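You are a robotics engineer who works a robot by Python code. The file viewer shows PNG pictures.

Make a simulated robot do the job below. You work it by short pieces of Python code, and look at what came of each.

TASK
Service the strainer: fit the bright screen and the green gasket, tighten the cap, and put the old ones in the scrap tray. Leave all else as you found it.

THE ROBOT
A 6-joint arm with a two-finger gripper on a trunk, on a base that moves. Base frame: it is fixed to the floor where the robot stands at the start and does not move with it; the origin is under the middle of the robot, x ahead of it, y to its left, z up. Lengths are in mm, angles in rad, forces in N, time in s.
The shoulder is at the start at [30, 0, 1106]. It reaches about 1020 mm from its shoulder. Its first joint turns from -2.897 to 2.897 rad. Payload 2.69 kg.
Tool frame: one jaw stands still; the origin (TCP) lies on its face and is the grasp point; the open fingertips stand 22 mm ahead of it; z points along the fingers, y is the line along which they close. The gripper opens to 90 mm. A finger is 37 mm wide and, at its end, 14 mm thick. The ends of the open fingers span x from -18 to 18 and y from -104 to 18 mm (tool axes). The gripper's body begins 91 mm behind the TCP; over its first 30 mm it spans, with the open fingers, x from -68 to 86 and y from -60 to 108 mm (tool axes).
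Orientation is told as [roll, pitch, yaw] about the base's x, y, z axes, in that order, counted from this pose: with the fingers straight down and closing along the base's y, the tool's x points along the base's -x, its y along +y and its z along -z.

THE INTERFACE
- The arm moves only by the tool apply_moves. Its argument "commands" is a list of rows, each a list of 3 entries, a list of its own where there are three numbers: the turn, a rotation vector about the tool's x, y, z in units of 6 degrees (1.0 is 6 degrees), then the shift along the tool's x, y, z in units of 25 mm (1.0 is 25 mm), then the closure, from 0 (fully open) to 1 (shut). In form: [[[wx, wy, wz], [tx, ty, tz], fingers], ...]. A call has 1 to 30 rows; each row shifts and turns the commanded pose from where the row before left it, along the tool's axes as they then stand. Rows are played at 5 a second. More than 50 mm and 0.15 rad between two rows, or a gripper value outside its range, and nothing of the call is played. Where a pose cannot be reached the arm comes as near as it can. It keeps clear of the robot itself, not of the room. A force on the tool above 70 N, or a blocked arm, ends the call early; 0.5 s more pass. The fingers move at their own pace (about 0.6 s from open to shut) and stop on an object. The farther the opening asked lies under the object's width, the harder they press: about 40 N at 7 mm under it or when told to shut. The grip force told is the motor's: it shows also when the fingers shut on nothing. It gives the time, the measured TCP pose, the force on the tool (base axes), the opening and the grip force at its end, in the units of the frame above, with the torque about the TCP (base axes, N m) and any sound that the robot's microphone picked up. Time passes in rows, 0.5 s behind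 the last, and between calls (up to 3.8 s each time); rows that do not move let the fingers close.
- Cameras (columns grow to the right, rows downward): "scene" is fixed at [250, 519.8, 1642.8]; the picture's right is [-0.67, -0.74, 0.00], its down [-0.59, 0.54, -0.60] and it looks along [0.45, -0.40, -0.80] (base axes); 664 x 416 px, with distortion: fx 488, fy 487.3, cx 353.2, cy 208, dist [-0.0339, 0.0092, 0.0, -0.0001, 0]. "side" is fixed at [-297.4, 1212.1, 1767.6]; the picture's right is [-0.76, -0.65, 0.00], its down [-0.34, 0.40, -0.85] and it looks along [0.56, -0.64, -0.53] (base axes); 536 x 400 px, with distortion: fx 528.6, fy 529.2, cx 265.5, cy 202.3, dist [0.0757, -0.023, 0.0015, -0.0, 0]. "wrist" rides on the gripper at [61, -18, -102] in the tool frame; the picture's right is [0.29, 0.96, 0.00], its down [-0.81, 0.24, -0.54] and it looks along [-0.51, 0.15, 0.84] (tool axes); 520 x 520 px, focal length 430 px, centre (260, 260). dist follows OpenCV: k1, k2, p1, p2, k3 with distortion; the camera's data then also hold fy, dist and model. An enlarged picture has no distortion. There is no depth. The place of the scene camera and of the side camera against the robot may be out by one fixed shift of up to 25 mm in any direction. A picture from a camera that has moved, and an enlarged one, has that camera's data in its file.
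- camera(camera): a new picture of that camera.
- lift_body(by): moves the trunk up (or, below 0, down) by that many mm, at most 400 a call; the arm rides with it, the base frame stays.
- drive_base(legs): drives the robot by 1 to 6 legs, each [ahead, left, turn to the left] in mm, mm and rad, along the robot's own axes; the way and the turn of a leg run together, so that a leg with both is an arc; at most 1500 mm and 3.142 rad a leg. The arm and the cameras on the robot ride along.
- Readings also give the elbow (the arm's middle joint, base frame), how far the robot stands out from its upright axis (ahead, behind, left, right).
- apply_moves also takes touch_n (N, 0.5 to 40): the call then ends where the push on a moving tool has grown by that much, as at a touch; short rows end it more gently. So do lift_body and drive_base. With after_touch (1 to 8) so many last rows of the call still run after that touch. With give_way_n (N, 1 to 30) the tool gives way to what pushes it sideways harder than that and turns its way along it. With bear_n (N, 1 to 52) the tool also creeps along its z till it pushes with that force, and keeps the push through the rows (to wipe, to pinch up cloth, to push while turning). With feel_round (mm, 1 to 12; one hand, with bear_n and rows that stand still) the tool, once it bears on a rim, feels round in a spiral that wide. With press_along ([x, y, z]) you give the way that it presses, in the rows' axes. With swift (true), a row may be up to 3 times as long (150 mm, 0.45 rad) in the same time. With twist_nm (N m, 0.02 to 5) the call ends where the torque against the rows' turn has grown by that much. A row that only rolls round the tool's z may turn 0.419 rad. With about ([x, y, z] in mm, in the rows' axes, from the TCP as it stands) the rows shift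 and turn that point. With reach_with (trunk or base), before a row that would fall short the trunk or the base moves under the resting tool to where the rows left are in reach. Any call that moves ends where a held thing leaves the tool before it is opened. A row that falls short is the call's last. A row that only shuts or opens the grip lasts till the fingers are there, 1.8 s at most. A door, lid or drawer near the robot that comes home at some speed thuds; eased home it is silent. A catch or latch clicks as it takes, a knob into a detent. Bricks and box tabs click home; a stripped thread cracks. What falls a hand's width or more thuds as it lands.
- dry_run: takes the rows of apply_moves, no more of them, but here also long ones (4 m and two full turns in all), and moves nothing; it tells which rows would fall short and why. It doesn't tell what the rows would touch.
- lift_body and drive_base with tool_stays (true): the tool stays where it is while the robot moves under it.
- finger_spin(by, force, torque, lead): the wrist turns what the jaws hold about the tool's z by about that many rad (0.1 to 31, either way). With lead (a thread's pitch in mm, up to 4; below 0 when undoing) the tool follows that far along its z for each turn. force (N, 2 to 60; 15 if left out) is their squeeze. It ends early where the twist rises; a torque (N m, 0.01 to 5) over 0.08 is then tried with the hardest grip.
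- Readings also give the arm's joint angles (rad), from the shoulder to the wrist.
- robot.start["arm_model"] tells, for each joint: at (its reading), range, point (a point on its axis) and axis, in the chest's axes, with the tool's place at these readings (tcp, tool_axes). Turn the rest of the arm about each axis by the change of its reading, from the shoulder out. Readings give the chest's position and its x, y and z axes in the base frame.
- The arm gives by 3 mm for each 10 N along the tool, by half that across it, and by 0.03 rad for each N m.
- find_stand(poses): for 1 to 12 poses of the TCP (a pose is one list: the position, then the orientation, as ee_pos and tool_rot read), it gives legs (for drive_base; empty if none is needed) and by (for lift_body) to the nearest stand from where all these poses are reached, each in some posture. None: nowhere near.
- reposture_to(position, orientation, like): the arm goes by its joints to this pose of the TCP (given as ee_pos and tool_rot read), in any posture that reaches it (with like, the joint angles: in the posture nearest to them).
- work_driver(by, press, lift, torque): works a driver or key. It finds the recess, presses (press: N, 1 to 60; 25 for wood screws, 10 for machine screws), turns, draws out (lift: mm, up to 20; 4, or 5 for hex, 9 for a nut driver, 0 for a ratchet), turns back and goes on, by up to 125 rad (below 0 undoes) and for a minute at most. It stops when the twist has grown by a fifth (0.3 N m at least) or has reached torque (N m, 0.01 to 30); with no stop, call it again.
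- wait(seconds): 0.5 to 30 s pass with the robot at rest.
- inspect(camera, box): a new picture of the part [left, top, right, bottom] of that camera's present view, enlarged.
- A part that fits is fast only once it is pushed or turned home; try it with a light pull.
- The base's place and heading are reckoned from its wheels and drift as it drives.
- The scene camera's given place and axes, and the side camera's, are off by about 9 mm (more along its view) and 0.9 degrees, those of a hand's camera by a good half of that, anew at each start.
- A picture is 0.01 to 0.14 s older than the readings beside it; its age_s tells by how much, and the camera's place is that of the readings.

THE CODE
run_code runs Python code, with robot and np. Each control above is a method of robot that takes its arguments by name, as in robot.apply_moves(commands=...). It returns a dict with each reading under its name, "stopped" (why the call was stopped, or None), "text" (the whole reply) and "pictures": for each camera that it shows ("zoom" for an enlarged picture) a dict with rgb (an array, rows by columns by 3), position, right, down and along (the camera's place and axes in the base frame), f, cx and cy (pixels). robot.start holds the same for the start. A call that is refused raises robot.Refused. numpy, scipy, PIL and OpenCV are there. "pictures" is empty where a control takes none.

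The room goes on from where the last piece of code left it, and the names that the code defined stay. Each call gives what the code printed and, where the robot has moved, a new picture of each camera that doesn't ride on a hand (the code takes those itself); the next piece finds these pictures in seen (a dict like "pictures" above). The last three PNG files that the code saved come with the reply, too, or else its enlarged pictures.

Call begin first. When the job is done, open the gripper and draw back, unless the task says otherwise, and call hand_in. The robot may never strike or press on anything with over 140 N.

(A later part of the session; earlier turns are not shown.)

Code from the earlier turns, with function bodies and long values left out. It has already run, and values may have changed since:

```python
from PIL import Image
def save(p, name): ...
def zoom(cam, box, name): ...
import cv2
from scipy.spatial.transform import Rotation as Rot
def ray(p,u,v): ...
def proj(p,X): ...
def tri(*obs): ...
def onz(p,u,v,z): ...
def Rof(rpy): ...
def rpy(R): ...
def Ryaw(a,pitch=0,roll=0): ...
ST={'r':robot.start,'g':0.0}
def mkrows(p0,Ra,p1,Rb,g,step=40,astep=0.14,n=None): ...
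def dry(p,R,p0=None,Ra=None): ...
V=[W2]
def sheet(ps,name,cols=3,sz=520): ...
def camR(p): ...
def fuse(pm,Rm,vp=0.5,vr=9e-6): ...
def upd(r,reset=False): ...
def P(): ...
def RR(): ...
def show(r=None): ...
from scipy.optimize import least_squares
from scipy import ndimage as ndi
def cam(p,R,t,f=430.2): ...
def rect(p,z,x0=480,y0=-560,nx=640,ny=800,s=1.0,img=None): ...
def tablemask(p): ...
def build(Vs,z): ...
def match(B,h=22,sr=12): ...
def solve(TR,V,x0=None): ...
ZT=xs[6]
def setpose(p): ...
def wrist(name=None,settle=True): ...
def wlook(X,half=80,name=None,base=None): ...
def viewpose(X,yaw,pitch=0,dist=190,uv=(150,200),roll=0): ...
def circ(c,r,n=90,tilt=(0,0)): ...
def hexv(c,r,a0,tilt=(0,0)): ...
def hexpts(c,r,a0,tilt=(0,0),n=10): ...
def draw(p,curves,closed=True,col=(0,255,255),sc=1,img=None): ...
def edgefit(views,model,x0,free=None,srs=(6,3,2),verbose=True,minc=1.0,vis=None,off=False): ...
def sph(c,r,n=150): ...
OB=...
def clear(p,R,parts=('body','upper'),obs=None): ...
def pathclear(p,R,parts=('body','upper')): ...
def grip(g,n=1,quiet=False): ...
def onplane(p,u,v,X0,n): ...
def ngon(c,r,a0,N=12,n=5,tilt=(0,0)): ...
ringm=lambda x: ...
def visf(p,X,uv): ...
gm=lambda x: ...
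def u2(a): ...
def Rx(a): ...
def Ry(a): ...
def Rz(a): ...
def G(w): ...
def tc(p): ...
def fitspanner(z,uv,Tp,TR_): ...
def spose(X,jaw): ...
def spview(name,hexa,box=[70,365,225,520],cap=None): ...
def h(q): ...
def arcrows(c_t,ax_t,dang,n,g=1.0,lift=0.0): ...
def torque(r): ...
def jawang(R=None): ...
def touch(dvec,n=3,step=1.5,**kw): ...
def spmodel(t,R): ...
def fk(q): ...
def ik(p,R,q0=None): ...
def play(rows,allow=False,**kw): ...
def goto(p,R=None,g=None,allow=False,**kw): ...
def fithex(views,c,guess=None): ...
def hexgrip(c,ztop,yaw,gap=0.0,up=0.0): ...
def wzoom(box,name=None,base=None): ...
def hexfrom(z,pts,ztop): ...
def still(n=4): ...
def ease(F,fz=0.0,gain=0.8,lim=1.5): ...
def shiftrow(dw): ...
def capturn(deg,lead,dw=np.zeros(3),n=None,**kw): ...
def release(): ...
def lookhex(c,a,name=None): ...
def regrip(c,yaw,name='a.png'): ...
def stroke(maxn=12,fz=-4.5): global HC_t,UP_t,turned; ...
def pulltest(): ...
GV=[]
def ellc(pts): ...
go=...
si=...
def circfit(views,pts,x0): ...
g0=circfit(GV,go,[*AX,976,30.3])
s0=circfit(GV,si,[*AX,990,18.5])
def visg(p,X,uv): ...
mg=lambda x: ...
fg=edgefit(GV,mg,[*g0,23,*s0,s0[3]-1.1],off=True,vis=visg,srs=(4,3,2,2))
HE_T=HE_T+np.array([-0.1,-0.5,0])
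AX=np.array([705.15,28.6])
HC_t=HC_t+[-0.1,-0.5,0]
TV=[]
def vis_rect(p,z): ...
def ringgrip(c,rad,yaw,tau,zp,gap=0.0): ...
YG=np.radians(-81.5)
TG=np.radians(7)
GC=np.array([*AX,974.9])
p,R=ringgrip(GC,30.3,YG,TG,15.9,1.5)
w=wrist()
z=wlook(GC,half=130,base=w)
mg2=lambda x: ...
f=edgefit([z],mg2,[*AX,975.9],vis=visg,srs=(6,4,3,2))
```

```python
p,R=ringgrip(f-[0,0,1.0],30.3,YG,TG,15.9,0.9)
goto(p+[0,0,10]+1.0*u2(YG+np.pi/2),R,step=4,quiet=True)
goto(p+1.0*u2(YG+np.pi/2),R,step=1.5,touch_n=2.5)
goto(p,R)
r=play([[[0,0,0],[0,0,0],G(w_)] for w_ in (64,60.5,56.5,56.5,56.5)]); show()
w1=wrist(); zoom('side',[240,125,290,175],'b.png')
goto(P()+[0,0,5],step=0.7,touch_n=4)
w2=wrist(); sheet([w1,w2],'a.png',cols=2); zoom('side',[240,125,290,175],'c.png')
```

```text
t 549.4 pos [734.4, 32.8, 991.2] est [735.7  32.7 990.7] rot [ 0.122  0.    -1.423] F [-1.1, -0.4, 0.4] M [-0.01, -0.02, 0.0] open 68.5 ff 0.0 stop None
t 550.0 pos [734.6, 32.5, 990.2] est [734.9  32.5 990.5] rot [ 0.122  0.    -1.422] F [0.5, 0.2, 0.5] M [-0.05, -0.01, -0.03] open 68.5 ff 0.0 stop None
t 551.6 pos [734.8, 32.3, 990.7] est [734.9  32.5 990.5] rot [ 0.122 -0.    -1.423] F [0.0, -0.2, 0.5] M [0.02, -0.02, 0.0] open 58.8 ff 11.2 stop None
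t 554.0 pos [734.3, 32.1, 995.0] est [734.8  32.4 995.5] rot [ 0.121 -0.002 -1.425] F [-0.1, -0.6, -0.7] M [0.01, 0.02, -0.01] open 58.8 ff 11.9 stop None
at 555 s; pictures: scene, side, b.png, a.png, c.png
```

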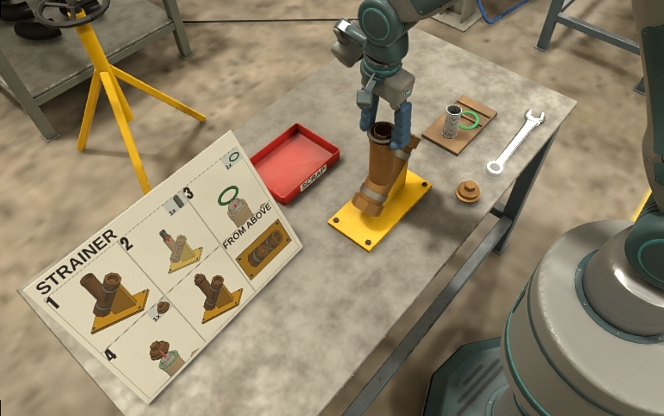

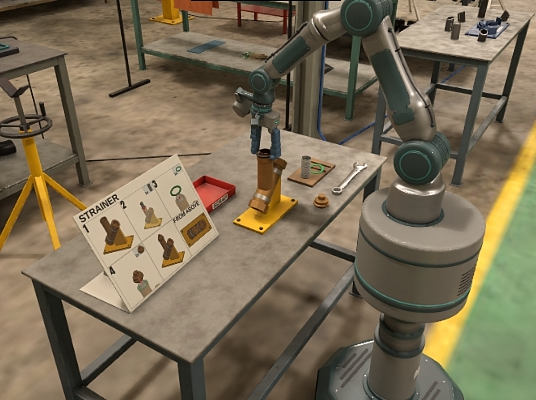

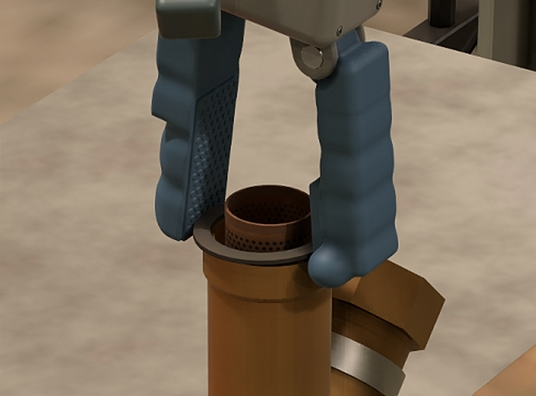

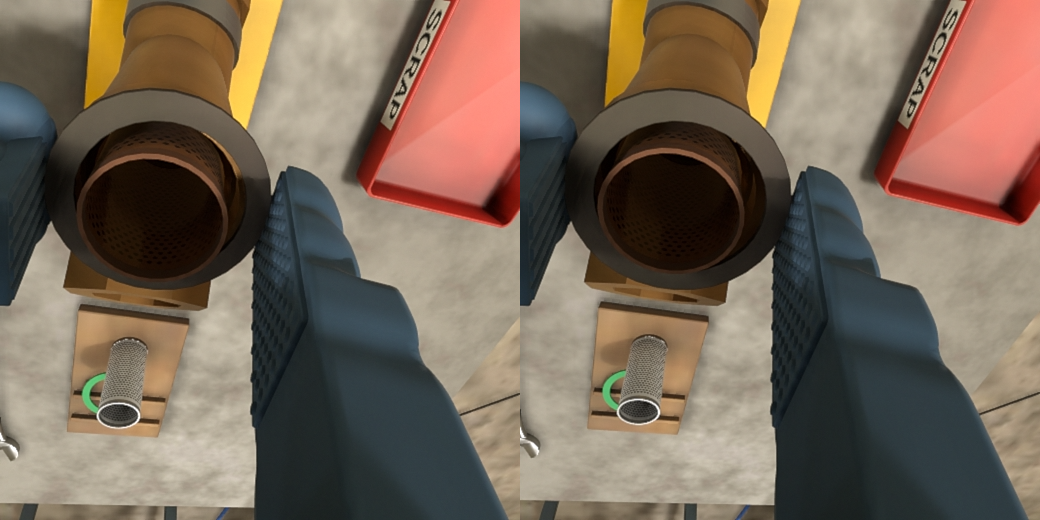

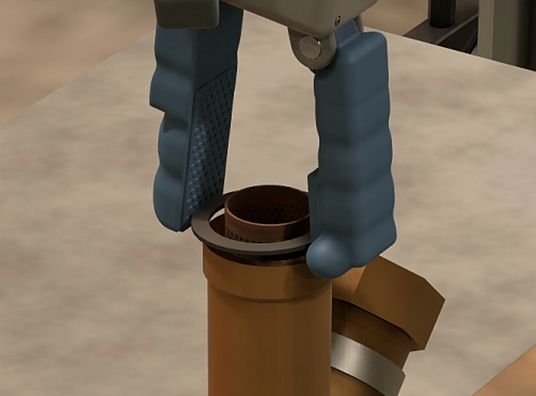

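```python
goto(P()+[0,0,14],step=2,touch_n=3)
goto(P()+[0,0,35],step=10)
pT,R=ringgrip([955,55,ZT+3+6],30.3,YG,TG,15.9)
goto([880,45,1030],R,step=20)
print(dry(pT+[0,0,60],R)); print(dry(pT,R))
q=ik(pT,R); print(q,fk(q)[2][[3,5]])
```

```text
t 556.3 pos [734.4, 32.2, 1009.2] est [ 734.9   32.4 1009.4] rot [ 0.121 -0.002 -1.425] F [0.5, 0.2, 0.5] M [-0.01, 0.04, 0.03] open 58.8 ff 12.1 stop None
t 557.4 pos [734.8, 31.6, 1046.4] est [ 734.8   32.3 1044.8] rot [ 0.121 -0.002 -1.425] F [-0.1, -0.2, 0.0] M [-0.01, -0.02, -0.04] open 58.8 ff 12.2 stop None
t 559.5 pos [878.4, 45.0, 1029.6] est [ 879.3   45.  1029.8] rot [ 0.122 -0.    -1.421] F [0.5, -0.2, -0.3] M [-0.03, -0.02, 0.0] open 58.8 ff 11.2 stop None
every row is in reach
every row is in reach
[-0.135  1.372  0.     0.698  0.004  0.948  1.556] [[ 610.097    8.165 1146.464]
 [ 954.374   54.875 1001.436]]
at 560 s; pictures: scene, side
```

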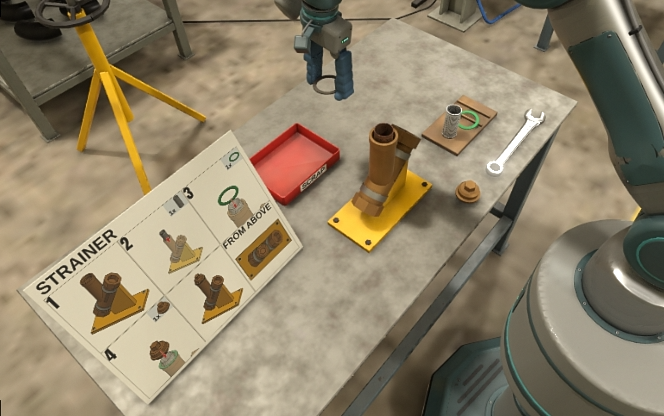

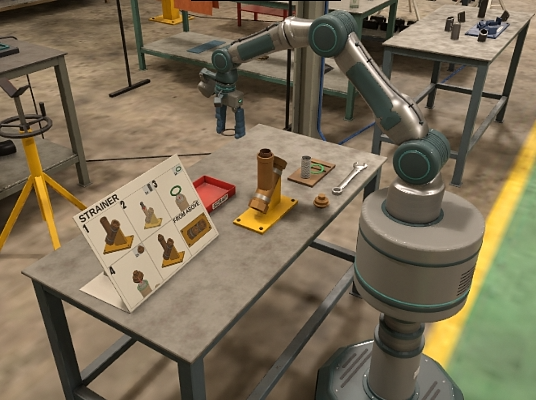

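```python
goto(pT+[-15,0,120],R,step=20)
goto(pT+[0,0,45],R,step=10,touch_n=5)
w1=wrist(); zoom('side',[150,80,330,220],'b.png')
goto(pT+[0,0,8],R,step=4,touch_n=4)
r=touch([0,0,-12],n=2.5,step=0.8); print(P()+RR()@[0,0,22])
goto(P()+[0,0,1.0])
grip(G(65),2)
goto(P()+1.5*u2(YG+np.pi/2)); goto(P()+[0,0,45],step=6)
w2=wrist(); sheet([w1,w2],'a.png',cols=2)
goto([880,45,1030],R,step=25)
zoom('scene',[240,110,350,210],'c.png')
```

```text
t 561.8 pos [969.3, 59.7, 884.9] est [968.8  59.5 885. ] rot [ 0.122 -0.    -1.422] F [-0.3, -0.2, -0.9] M [0.02, 0.01, -0.01] open 58.8 ff 11.9 stop None
t 565.3 pos [983.5, 59.7, 809.6] est [983.2  59.4 809.9] rot [ 0.122 -0.    -1.422] F [-0.1, 0.3, -0.6] M [0.01, 0.03, -0.01] open 58.5 ff 11.4 stop None
t 568.3 pos [982.0, 60.5, 773.5] est [982.8  59.5 773.3] rot [ 0.122 -0.    -1.422] F [-0.1, 0.6, 1.0] M [0.02, 0.0, -0.02] open 58.5 ff 11.2 stop None
t 570.3 pos [983.9, 59.8, 767.6] est [983.9  59.8 767.6] rot [ 0.12  -0.    -1.418] F [-0.8, 0.1, -0.5] M [-0.02, 0.02, 0.03] open 58.5 ff 11.8 stop stopped in row 8: the force on the tool changed by as much as was asked; the commanded pose now lies on the row's line, as far along as the tool got
[986.497  60.2   745.727]
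t 570.8 pos [983.0, 60.4, 769.3] est [983.4  60.1 768.9] rot [ 0.12  -0.    -1.418] F [-0.4, -0.5, 0.0] M [-0.01, 0.01, 0.0] open 58.5 ff 11.1 stop None
t 571.5 pos [983.1, 60.9, 769.6] est [983.3  60.4 769.2] rot [ 0.12   0.    -1.423] F [-0.1, 0.0, 0.7] M [0.01, -0.01, 0.02] open 64.3 ff 0.1 stop None
t 572.3 pos [983.2, 59.7, 769.6] est [984.4  60.4 769.3] rot [ 0.12   0.001 -1.423] F [0.3, 0.1, 0.3] M [0.02, 0.02, 0.03] open 64.3 ff 0.1 stop None
t 574.2 pos [983.3, 60.0, 814.4] est [984.1  60.3 814.3] rot [ 0.12   0.001 -1.423] F [0.8, 0.2, 0.7] M [-0.01, 0.02, -0.02] open 64.3 ff 0.1 stop None
t 577.4 pos [880.5, 44.5, 1030.0] est [ 880.3   44.7 1030. ] rot [ 0.123 -0.    -1.421] F [0.0, 0.7, 0.6] M [0.02, -0.05, 0.0] open 64.3 ff 0.1 stop None
at 577 s; pictures: scene, side, b.png, a.png, c.png
```

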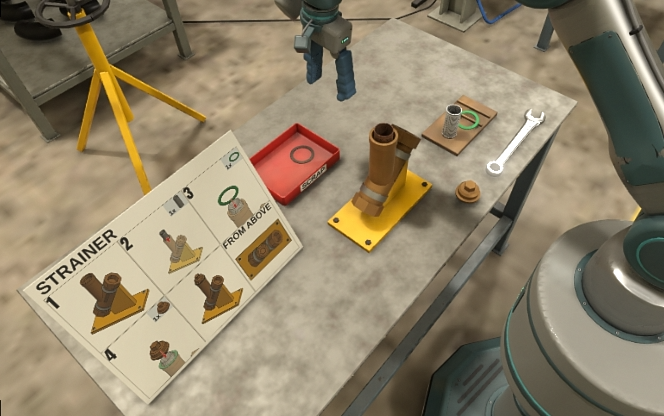

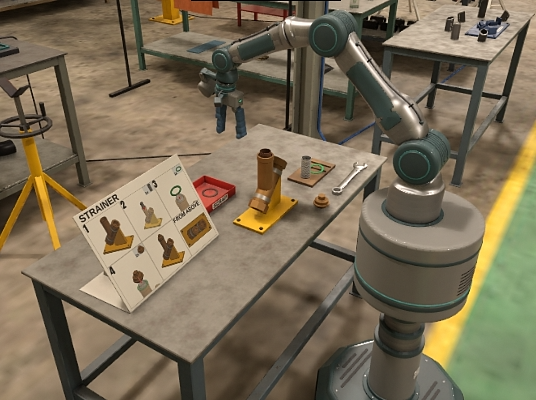

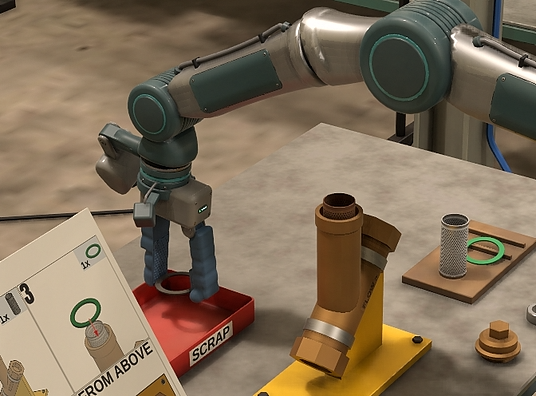

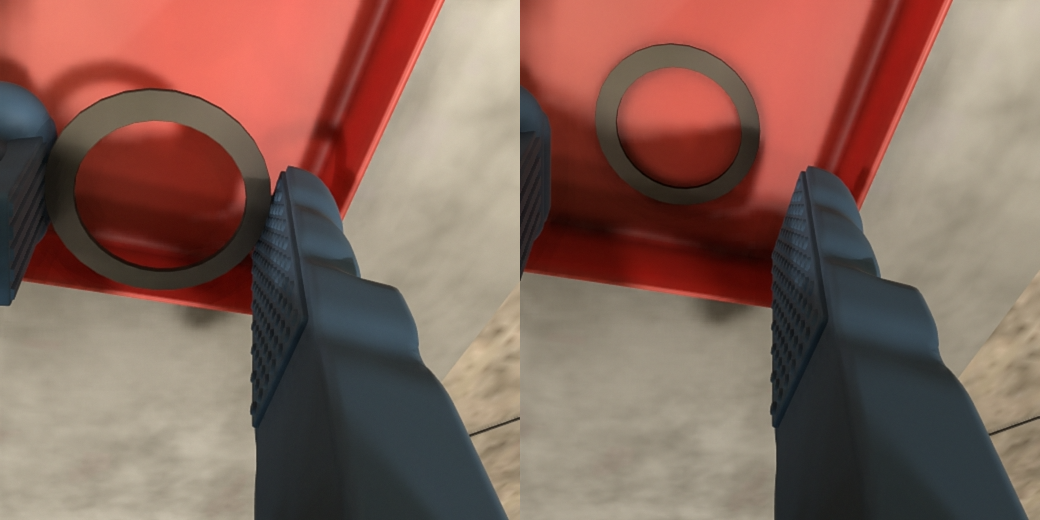

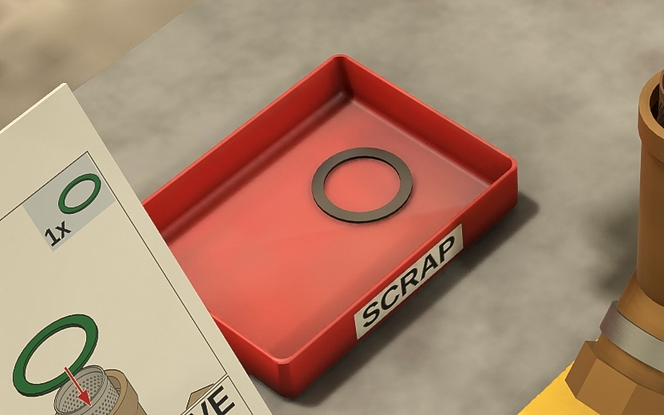

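```python
TS=np.radians(4)
def scrgrip(top,yaw,gap=0.0,depth=13.0):
    R=Ryaw(yaw)@Rx(-TS); tip=np.array(top,float)-[0,0,depth]+(18.7+depth*np.tan(TS)+gap)*u2(yaw+np.pi/2)
    return tip-R@[0,0,22],R
STOP=np.array([*AX,987.8])
p,R=scrgrip(STOP,YG,2)
goto(p+[0,0,45],R,g=G(45),step=25)
goto(p+[0,0,18],R,step=10)
w=wrist(); z=wlook(STOP-[0,0,8],half=125,base=w)
ms=lambda x:[circ(x[:3],18.7),circ(x[:3],17.45)]
def coarse(z,model,x0,rng=2.5,st=0.25):
    im=cv2.GaussianBlur(np.asarray(z['rgb']).astype(np.float32),(0,0),1.2); g=np.sqrt(np.sqrt(sum(np.hypot(*np.gradient(im[...,c]))**2 for c in range(3))))
    best=(-1,None)
    for dx in np.arange(-rng,rng+.01,st):
        for dy in np.arange(-rng,rng+.01,st):
            x=np.array(x0,float); x[0]+=dx;x[1]+=dy; uv=proj(z,np.vstack(model(x))); s_=ndi.map_coordinates(g,[uv[:,1],uv[:,0]],order=1).mean()
            if s_>best[0]: best=(s_,x)
    return best[1]
f=edgefit([z],ms,coarse(z,ms,STOP),srs=(3,2,2))
Image.fromarray(draw(z,ms(f)+[circ([f[0],f[1],f[2]-13.9],r_) for r_ in (22,28)],sc=2,col=(255,0,0))).save('a.png')
```

```text
t 579.2 pos [724.5, 30.7, 1041.3] est [ 724.7   31.  1041.5] rot [ 0.072 -0.001 -1.422] F [-0.1, 0.2, 0.6] M [-0.01, 0.04, -0.01] open 44.2 ff 0.0 stop None
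t 580.3 pos [724.6, 32.8, 1015.6] est [ 724.8   32.  1015.1] rot [ 0.069  0.002 -1.423] F [-0.1, -0.3, 0.6] M [-0.05, -0.01, 0.02] open 44.2 ff 0.0 stop None
fit [705.811  28.235 988.061] n 174 med 0.15
at 581 s; pictures: scene, side, a.png
```

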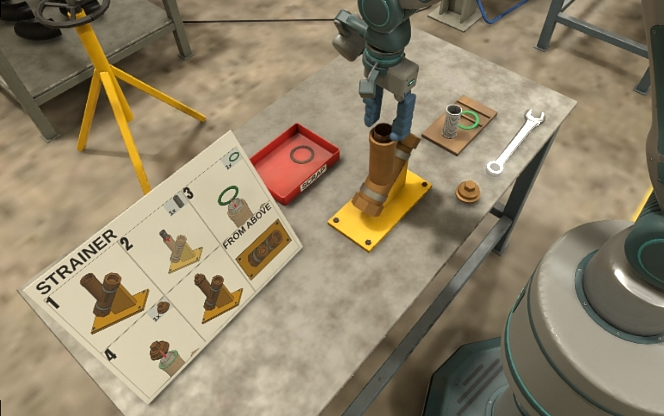

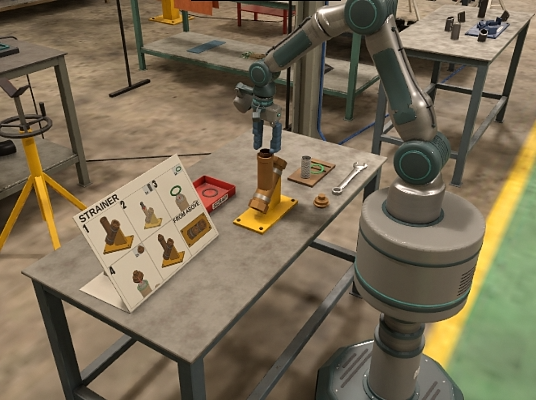

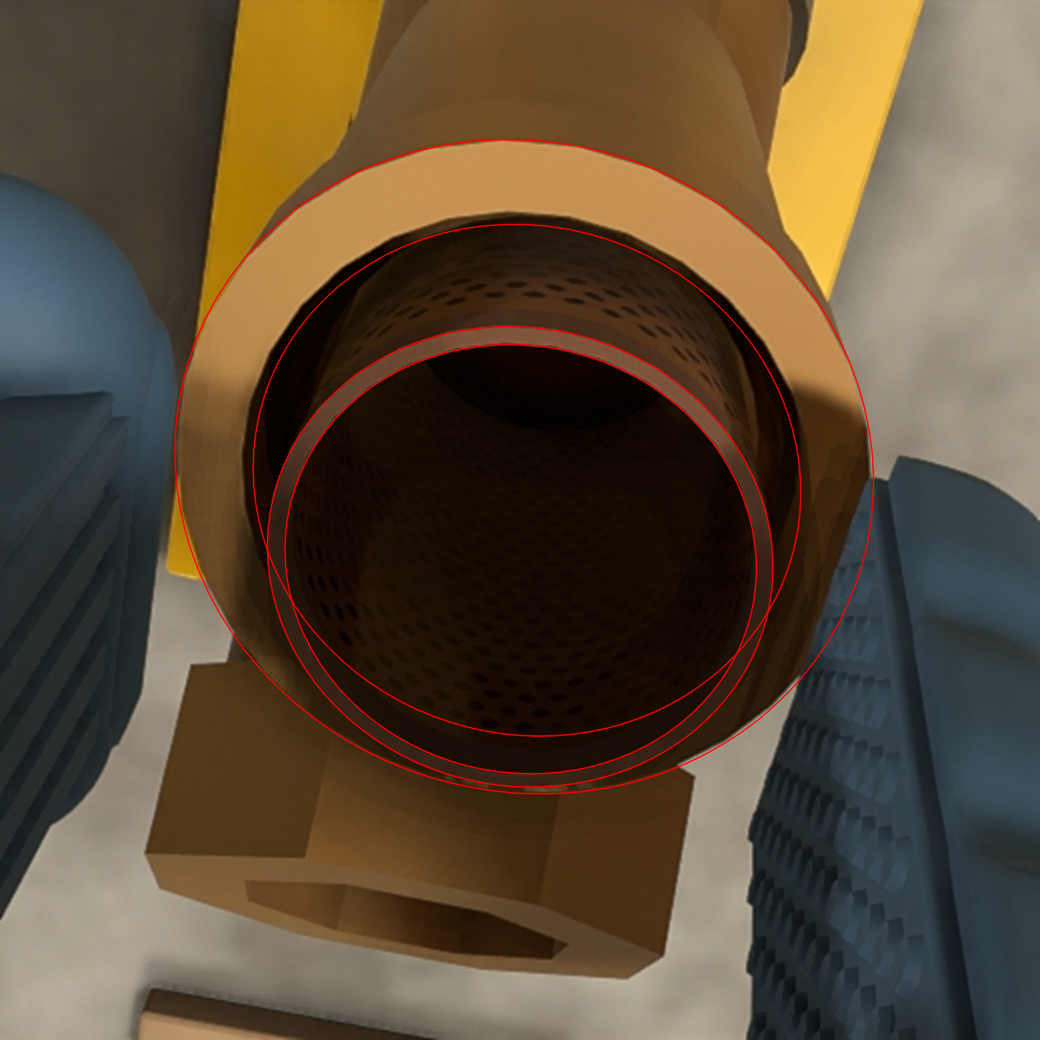

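```python
p,R=scrgrip(f,YG,1.2)
goto(p+[0,0,3],R,step=2.5,touch_n=2.5)
r=touch([0,0,-6],n=2.5,step=0.5); print('tip',P()+RR()@[0,0,22])
goto(P()+[0,0,0.9]-0.8*u2(YG+np.pi/2))
r=play([[[0,0,0],[0,0,0],G(w_)] for w_ in (40,36,32.5,32.5,32.5)]); show()
w1=wrist(); pS0,RS0_=P(),RR()
goto(P()+[0,0,10],step=1,touch_n=4); print(still())
w2=wrist(); sheet([w1,w2],'a.png',cols=2); zoom('side',[240,125,290,175],'c.png')
```

```text
t 582.6 pos [723.9, 30.8, 999.7] est [724.6  31.  999.9] rot [ 0.07   0.    -1.422] F [0.4, -0.5, 0.5] M [0.03, 0.01, 0.0] open 44.2 ff 0.0 stop None
t 584.9 pos [723.5, 31.7, 996.7] est [723.5  31.7 996.7] rot [ 0.073 -0.001 -1.418] F [-0.2, 0.0, 0.8] M [0.05, 0.07, 0.01] open 44.2 ff 0.0 stop stopped in row 9: the force on the tool changed by as much as was asked; the commanded pose now lies on the row's line, as far along as the tool got
tip [725.095  31.919 974.745]
t 585.2 pos [724.2, 31.1, 997.4] est [723.5  31.3 997.5] rot [ 0.072 -0.001 -1.419] F [0.5, 0.2, 0.0] M [0.01, 0.01, 0.01] open 44.2 ff 0.1 stop None
t 586.7 pos [723.8, 31.3, 997.7] est [723.6  31.3 997.6] rot [ 0.07  -0.002 -1.422] F [0.1, -0.2, 0.9] M [0.0, -0.01, 0.01] open 35.6 ff 17.2 stop None
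t 589.9 pos [723.9, 31.1, 1007.4] est [ 723.6   31.2 1007.6] rot [ 0.069 -0.003 -1.424] F [-0.1, -0.1, -0.9] M [0.0, 0.02, -0.01] open 35.6 ff 17.4 stop None
[-0.02  0.01 -0.33]
at 591 s; pictures: scene, side, a.png, c.png
```

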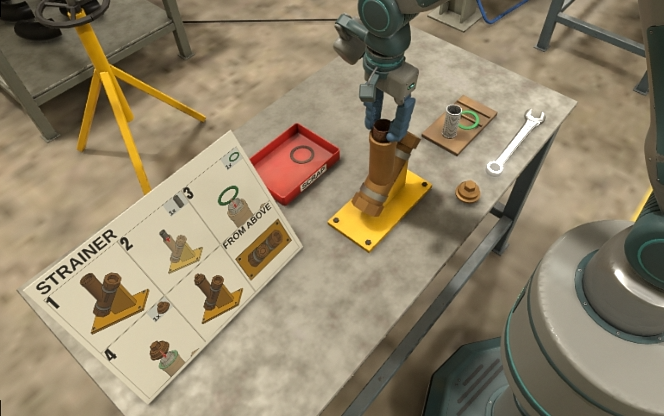

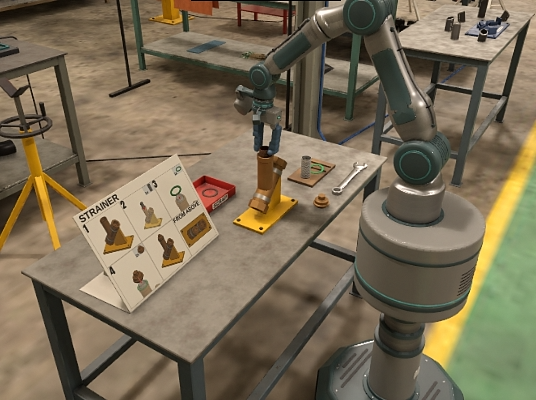

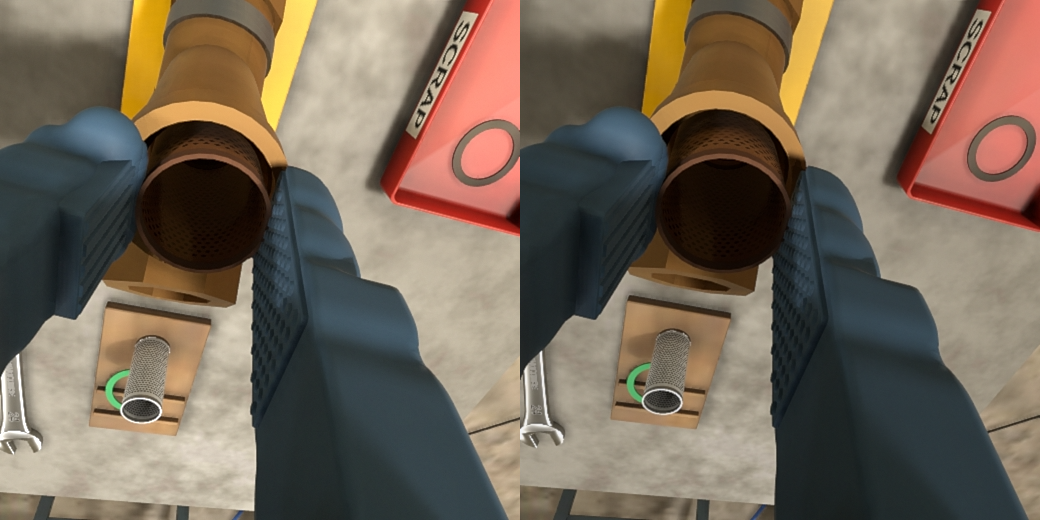

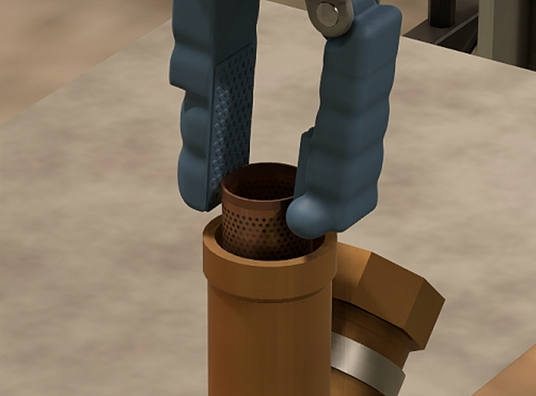

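```python
goto(P()+[0,0,45],step=2.5,touch_n=4)
goto(P()+[0,0,50],step=3,touch_n=4)
zoom('side',[230,95,300,175],'c.png'); w1=wrist()
S_t=(np.array([f[0],f[1],987.8])-pS0)@RS0_
R=RR(); tgt=np.array([930,128,744.5+82])
pT=tgt-R@S_t
goto([860,90,1100],R,step=20)
print(dry(pT+[0,0,60],R),dry(pT,R))
goto(pT+[-10,-10,130],R,step=20)
goto(pT+[0,0,45],R,step=10,touch_n=4)
w2=wrist(); sheet([w1,w2],'a.png',cols=2); zoom('scene',[215,50,355,210],'b.png')
```

```text
t 595.5 pos [724.8, 32.0, 1052.8] est [ 723.9   31.2 1052.7] rot [ 0.068 -0.003 -1.424] F [0.3, 0.6, 0.8] M [-0.02, 0.0, -0.01] open 35.6 ff 17.5 stop None
t 599.3 pos [724.3, 30.6, 1102.8] est [ 724.    31.  1102.7] rot [ 0.068 -0.003 -1.424] F [0.2, 0.4, -0.2] M [-0.01, -0.01, -0.04] open 35.6 ff 17.4 stop None
t 601.9 pos [860.1, 90.2, 1101.8] est [ 860.    90.1 1100.9] rot [ 0.068 -0.003 -1.425] F [0.3, 0.4, -0.2] M [0.03, -0.04, 0.0] open 35.6 ff 17.5 stop None
every row is in reach every row is in reach
t 604.5 pos [938.6, 122.9, 966.8] est [938.2 122.1 966.6] rot [ 0.067 -0.004 -1.425] F [0.4, -0.7, -1.5] M [0.0, 0.0, 0.0] open 35.6 ff 17.6 stop None
t 608.4 pos [946.7, 129.5, 881.6] est [947.3 130.3 881.4] rot [ 0.068 -0.004 -1.425] F [-0.2, 0.9, -0.4] M [0.01, -0.01, 0.01] open 35.6 ff 17.7 stop None
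at 609 s; pictures: scene, side, c.png, a.png, b.png
```

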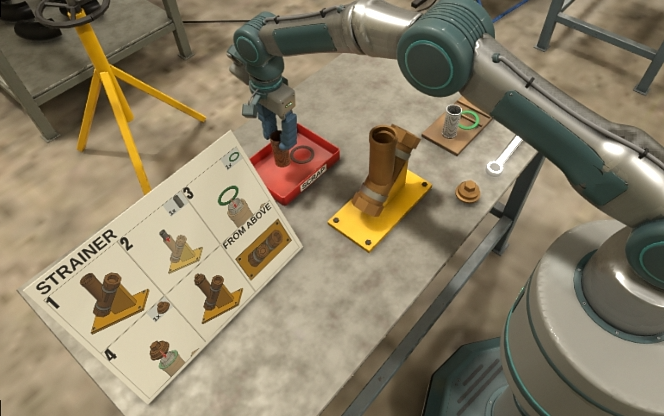

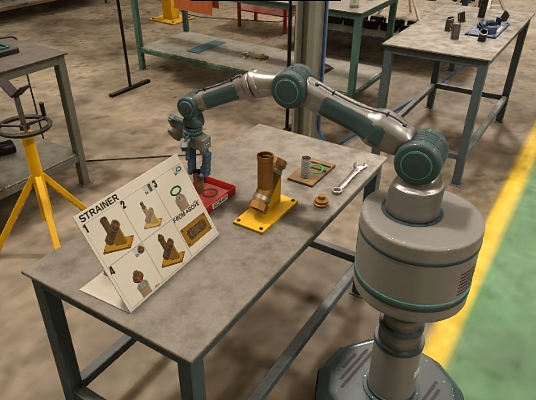

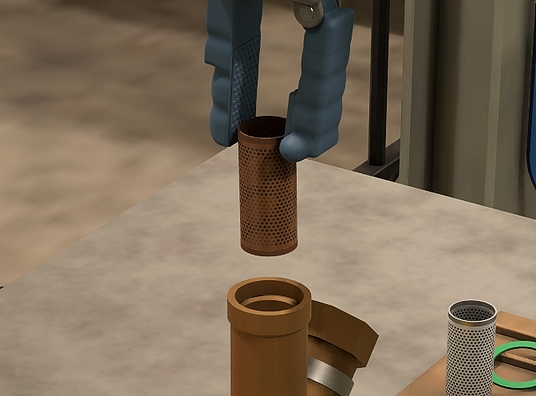

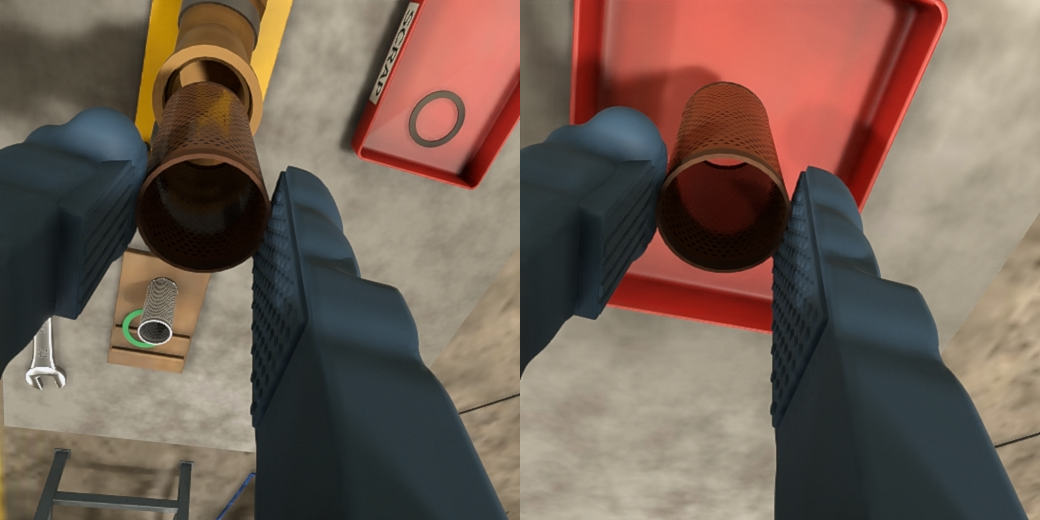

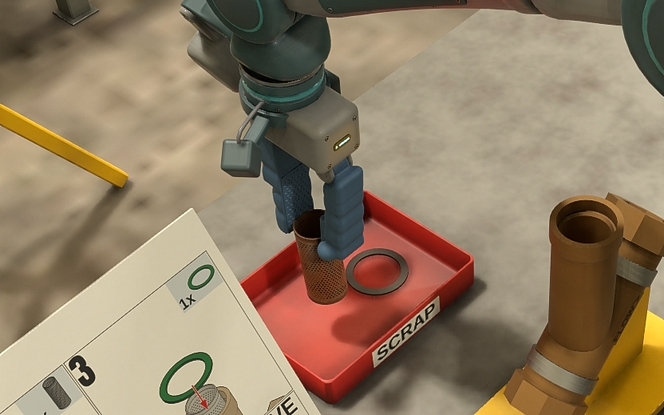

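```python
goto(pT+[0,0,12],R,step=4,touch_n=3)
r=touch([0,0,-18],n=2,step=0.7); print('top',P()+RR()@S_t, still())
assert r['stopped']
grip(G(44),2)
goto(P()+2.5*u2(YG+np.pi/2)); goto(P()+[0,0,30],step=5)
w=wrist('a.png')
goto([880,80,1050],step=25)
zoom('scene',[240,110,350,210],'c.png')
```

```text
t 611.2 pos [948.8, 132.2, 847.9] est [948.  131.2 848.2] rot [ 0.068 -0.004 -1.425] F [0.0, 0.0, -0.6] M [-0.03, 0.0, -0.01] open 35.6 ff 17.1 stop None
t 616.1 pos [949.9, 131.1, 835.5] est [949.9 131.1 835.5] rot [ 0.067 -0.005 -1.425] F [0.2, 1.0, -0.7] M [0.03, 0.01, -0.03] open 35.6 ff 17.3 stop stopped in row 22: the force on the tool changed by as much as was asked; the commanded pose now lies on the row's line, as far along as the tool got
top [932.128 128.134 825.669] [-0.23  0.26 -0.39]
t 617.8 pos [949.4, 131.2, 835.2] est [949.7 131.2 835.5] rot [ 0.069 -0.003 -1.426] F [-0.4, 0.7, -0.3] M [0.0, 0.03, -0.01] open 43.6 ff 0.1 stop None
t 618.4 pos [951.6, 131.9, 835.1] est [952.  131.6 835.4] rot [ 0.07  -0.003 -1.426] F [0.8, 0.4, 0.1] M [-0.02, 0.05, 0.0] open 43.6 ff 0.1 stop None
t 620.1 pos [951.0, 130.6, 864.4] est [951.8 131.4 865.1] rot [ 0.07  -0.002 -1.426] F [1.3, 0.4, -1.0] M [0.03, 0.0, -0.02] open 43.6 ff 0.0 stop None
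t 622.9 pos [879.2, 79.2, 1049.6] est [ 879.5   79.5 1049.8] rot [ 0.071 -0.001 -1.425] F [-0.3, 0.5, 0.0] M [-0.02, 0.0, 0.02] open 43.6 ff 0.1 stop None
at 623 s; pictures: scene, side, a.png, c.png
```

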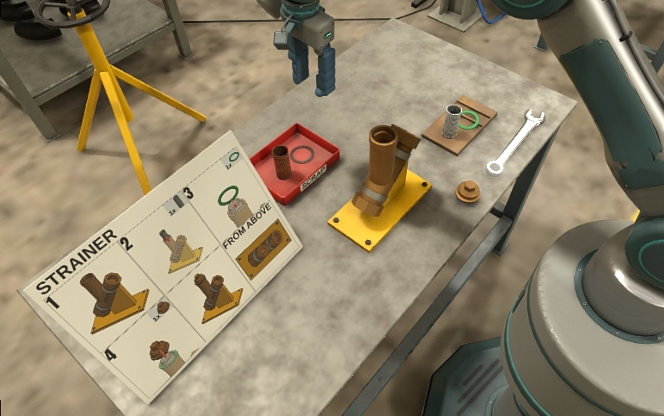

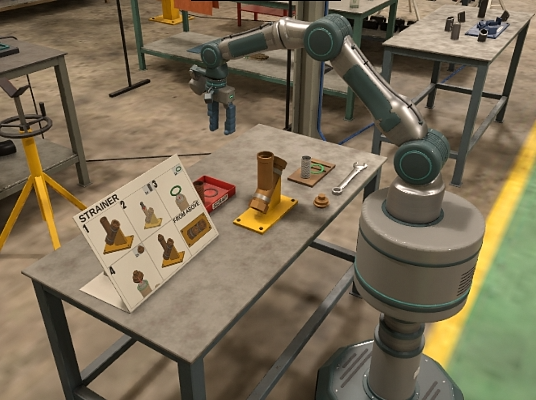

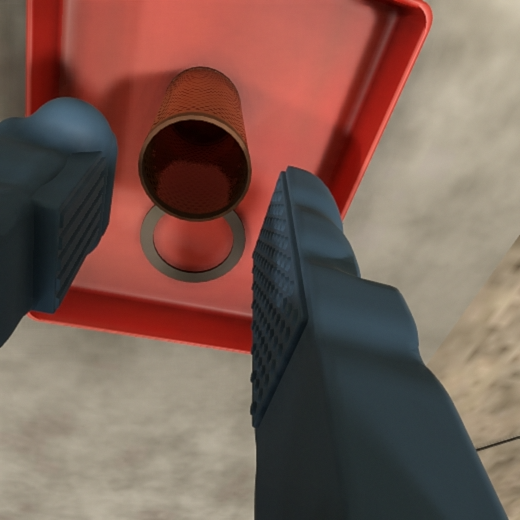

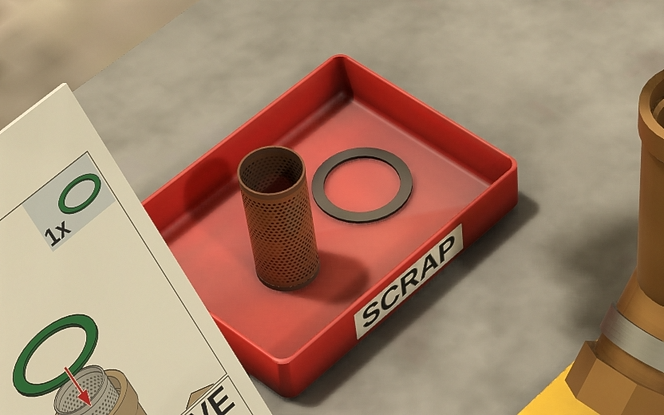

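```python
OB['leg']=np.vstack([circ([*AX,z],30,24) for z in range(850,976,10)])
R=Ryaw(YG); camp=np.array([*AX,1150.]); p=camp-R@HE_T
goto(p+[0,0,20],R,g=0,step=30,fingers=True); goto(p,R,fingers=True)
w=wrist(); z=wlook([*AX,960],half=85,base=w)
im=np.asarray(z['rgb']); BORE=z
Image.fromarray(np.hstack([draw(z,[circ([*AX,974],28),circ([*AX,974],22.7)]),(255*(im/255.)**0.5).astype(np.uint8)])).save('a.png')
NS=tri((V[1],160,140),(V[2],173,101),(V[3],200,30),(V[13],216,268),(V[14],190,181)); print(NS); NS=NS[0]
p,R=scrgrip(NS,YG,2)
goto([p[0],p[1],1050],R,step=35,g=G(45))
goto(p+[0,0,22],R,step=20)
w=wrist(); z=wlook(NS,half=110,base=w)
f=edgefit([z],ms,coarse(z,ms,NS),srs=(4,3,2,2))
Image.fromarray(draw(z,ms(f),sc=2,col=(255,0,0))).save('b.png')
```

```text
t 625.6 pos [734.1, -23.2, 1072.6] est [ 733.7  -24.  1072.3] rot [ 0.002 -0.    -1.424] F [0.0, 0.5, -0.5] M [0.02, 0.0, -0.03] open 90.2 ff 0.0 stop None
t 626.2 pos [732.2, -25.8, 1052.4] est [ 732.7  -25.5 1052. ] rot [ 0.001  0.    -1.423] F [0.2, 0.7, 0.8] M [0.0, -0.05, 0.0] open 90.2 ff 0.1 stop None
(array([ 750.149, -265.296,  831.806]), [0.73, 0.54, 0.42, 0.44, 0.48])
t 629.3 pos [769.8, -261.3, 1049.4] est [ 769.9 -261.6 1049.6] rot [ 0.068  0.002 -1.422] F [-0.8, -0.5, -0.2] M [-0.01, -0.01, 0.01] open 45.2 ff 0.0 stop None
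t 631.7 pos [770.6, -262.1, 861.1] est [ 770.4 -262.2  861.7] rot [ 0.069 -0.001 -1.422] F [0.4, -0.1, 0.0] M [0.01, 0.0, 0.03] open 45.2 ff 0.2 stop None
fit [ 750.322 -265.798  832.883] n 179 med 0.18
at 632 s; pictures: scene, side, a.png, b.png
```

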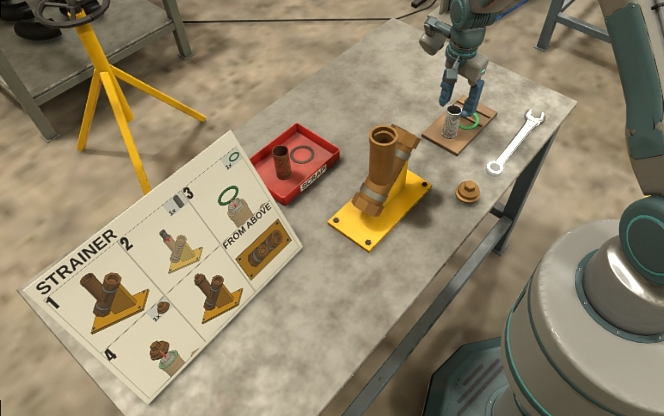

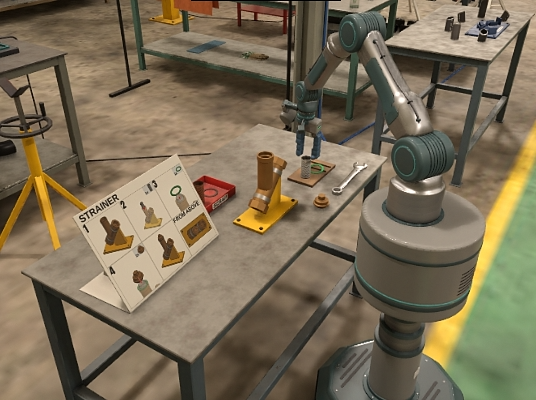

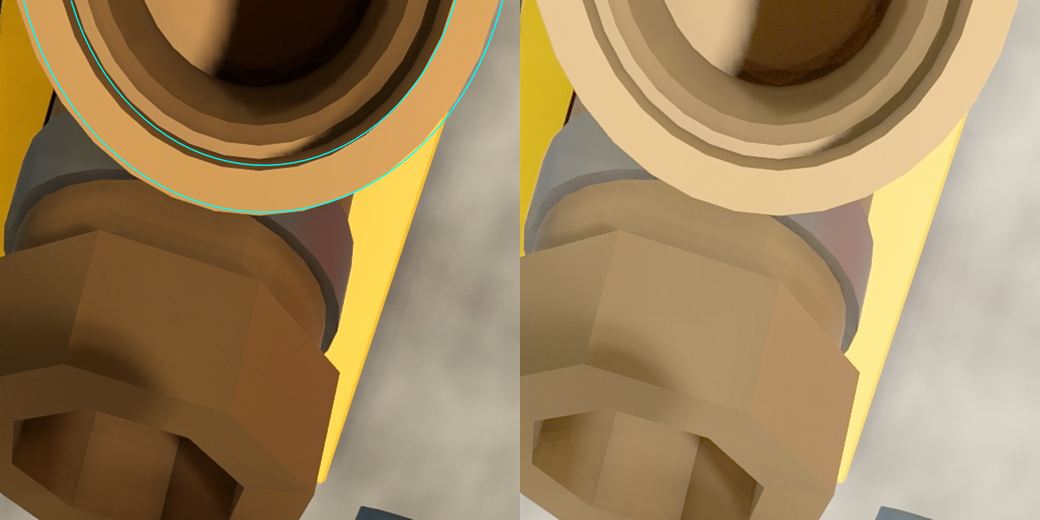

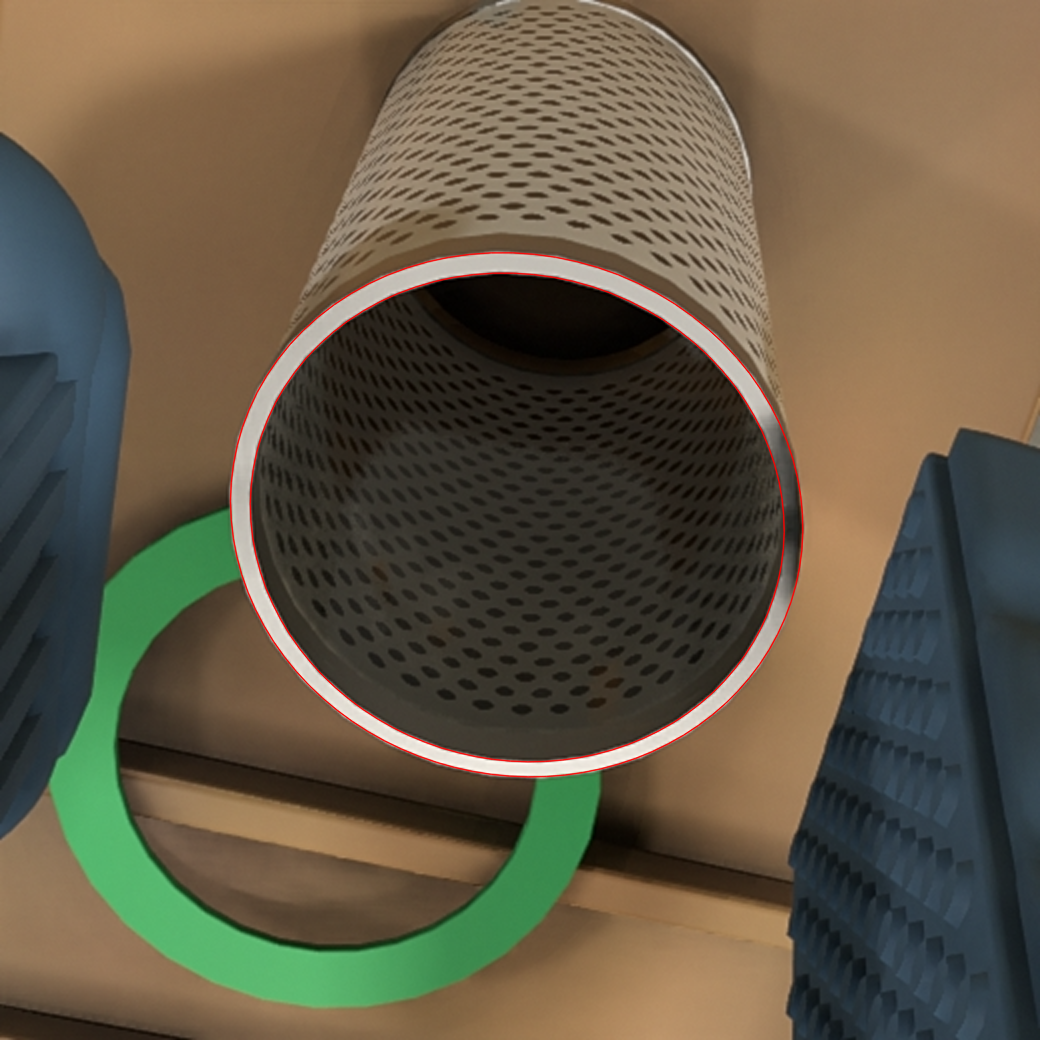

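```python
OB.pop('screen',None)
p,R=scrgrip(f,YG,2.2,depth=12.3)
goto(p+[0,0,14],R,step=4,quiet=True)
goto(p,R,step=1.5,touch_n=2.5)
w=wrist(); z=wlook(f,half=100,base=w); f=edgefit([z],ms,coarse(z,ms,f,rng=1.5),srs=(3,2,2))
p,R=scrgrip(f,YG,0.0,depth=12.3); print(p-P())
goto(p,R,step=0.7)
r=play([[[0,0,0],[0,0,0],G(w_)] for w_ in (41,37.5,32.5,32.5,32.5)]); show()
w1=wrist()
goto(P()+[0,0,15],step=2,touch_n=4); print(still())
w2=wrist(); z=wzoom([110,60,330,280],'b.png',w2)
def msc(x):
    Rt=Rot.from_rotvec([x[3],x[4],0]).as_matrix(); b=x[:3]+Rt@[0,0,-82]
    return [circ(x[:3],18.7,90,x[3:5]),circ(x[:3],17.45,90,x[3:5]),circ(b,18.7,90,x[3:5])]
def visb(p,X,uv):
    ok=np.ones(len(X),bool); b=X[180:]; c=b.mean(0); d=(p['position']-c)[:2]; d/=np.linalg.norm(d)
    ok[180:]=((b-c)[:,:2]@d)>10; return ok
fs=edgefit([z],msc,[f[0],f[1],f[2]+15,0,0],vis=visb,srs=(6,4,3,2))
Image.fromarray(draw(z,msc(fs),sc=2,col=(255,0,0))).save('b.png'); sheet([w1,w2],'a.png',cols=2); zoom('side',[280,125,340,190],'c.png')
```

```text
t 635.6 pos [769.2, -263.5, 842.8] est [ 770.1 -263.   842.6] rot [ 0.07  -0.    -1.422] F [0.2, -0.4, -0.7] M [-0.02, -0.04, 0.01] open 45.2 ff 0.1 stop None
fit [ 750.578 -265.603  832.582] n 177 med 0.23 
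[-1.581  0.13  -0.614]
t 637.0 pos [767.1, -262.9, 843.1] est [ 768.2 -262.9  842.4] rot [ 0.07  -0.    -1.422] F [0.7, 0.3, 1.3] M [0.01, 0.01, -0.03] open 45.2 ff 0.1 stop None
t 638.4 pos [768.6, -262.5, 842.5] est [ 768.2 -262.9  842.4] rot [ 0.07  -0.    -1.422] F [0.0, -0.1, 2.3] M [0.01, -0.02, 0.0] open 35.9 ff 18.9 stop None
t 641.1 pos [769.0, -263.4, 858.4] est [ 768.3 -262.9  857.7] rot [ 0.07  -0.001 -1.422] F [-0.2, 0.0, -0.9] M [0.06, -0.02, -0.02] open 35.9 ff 19.2 stop None
[-0.25  0.16 -0.6 ]
fit [ 751.321 -264.915  848.152   -0.012    0.002] n 203 med 0.26
at 643 s; pictures: scene, side, b.png, a.png, c.png
```

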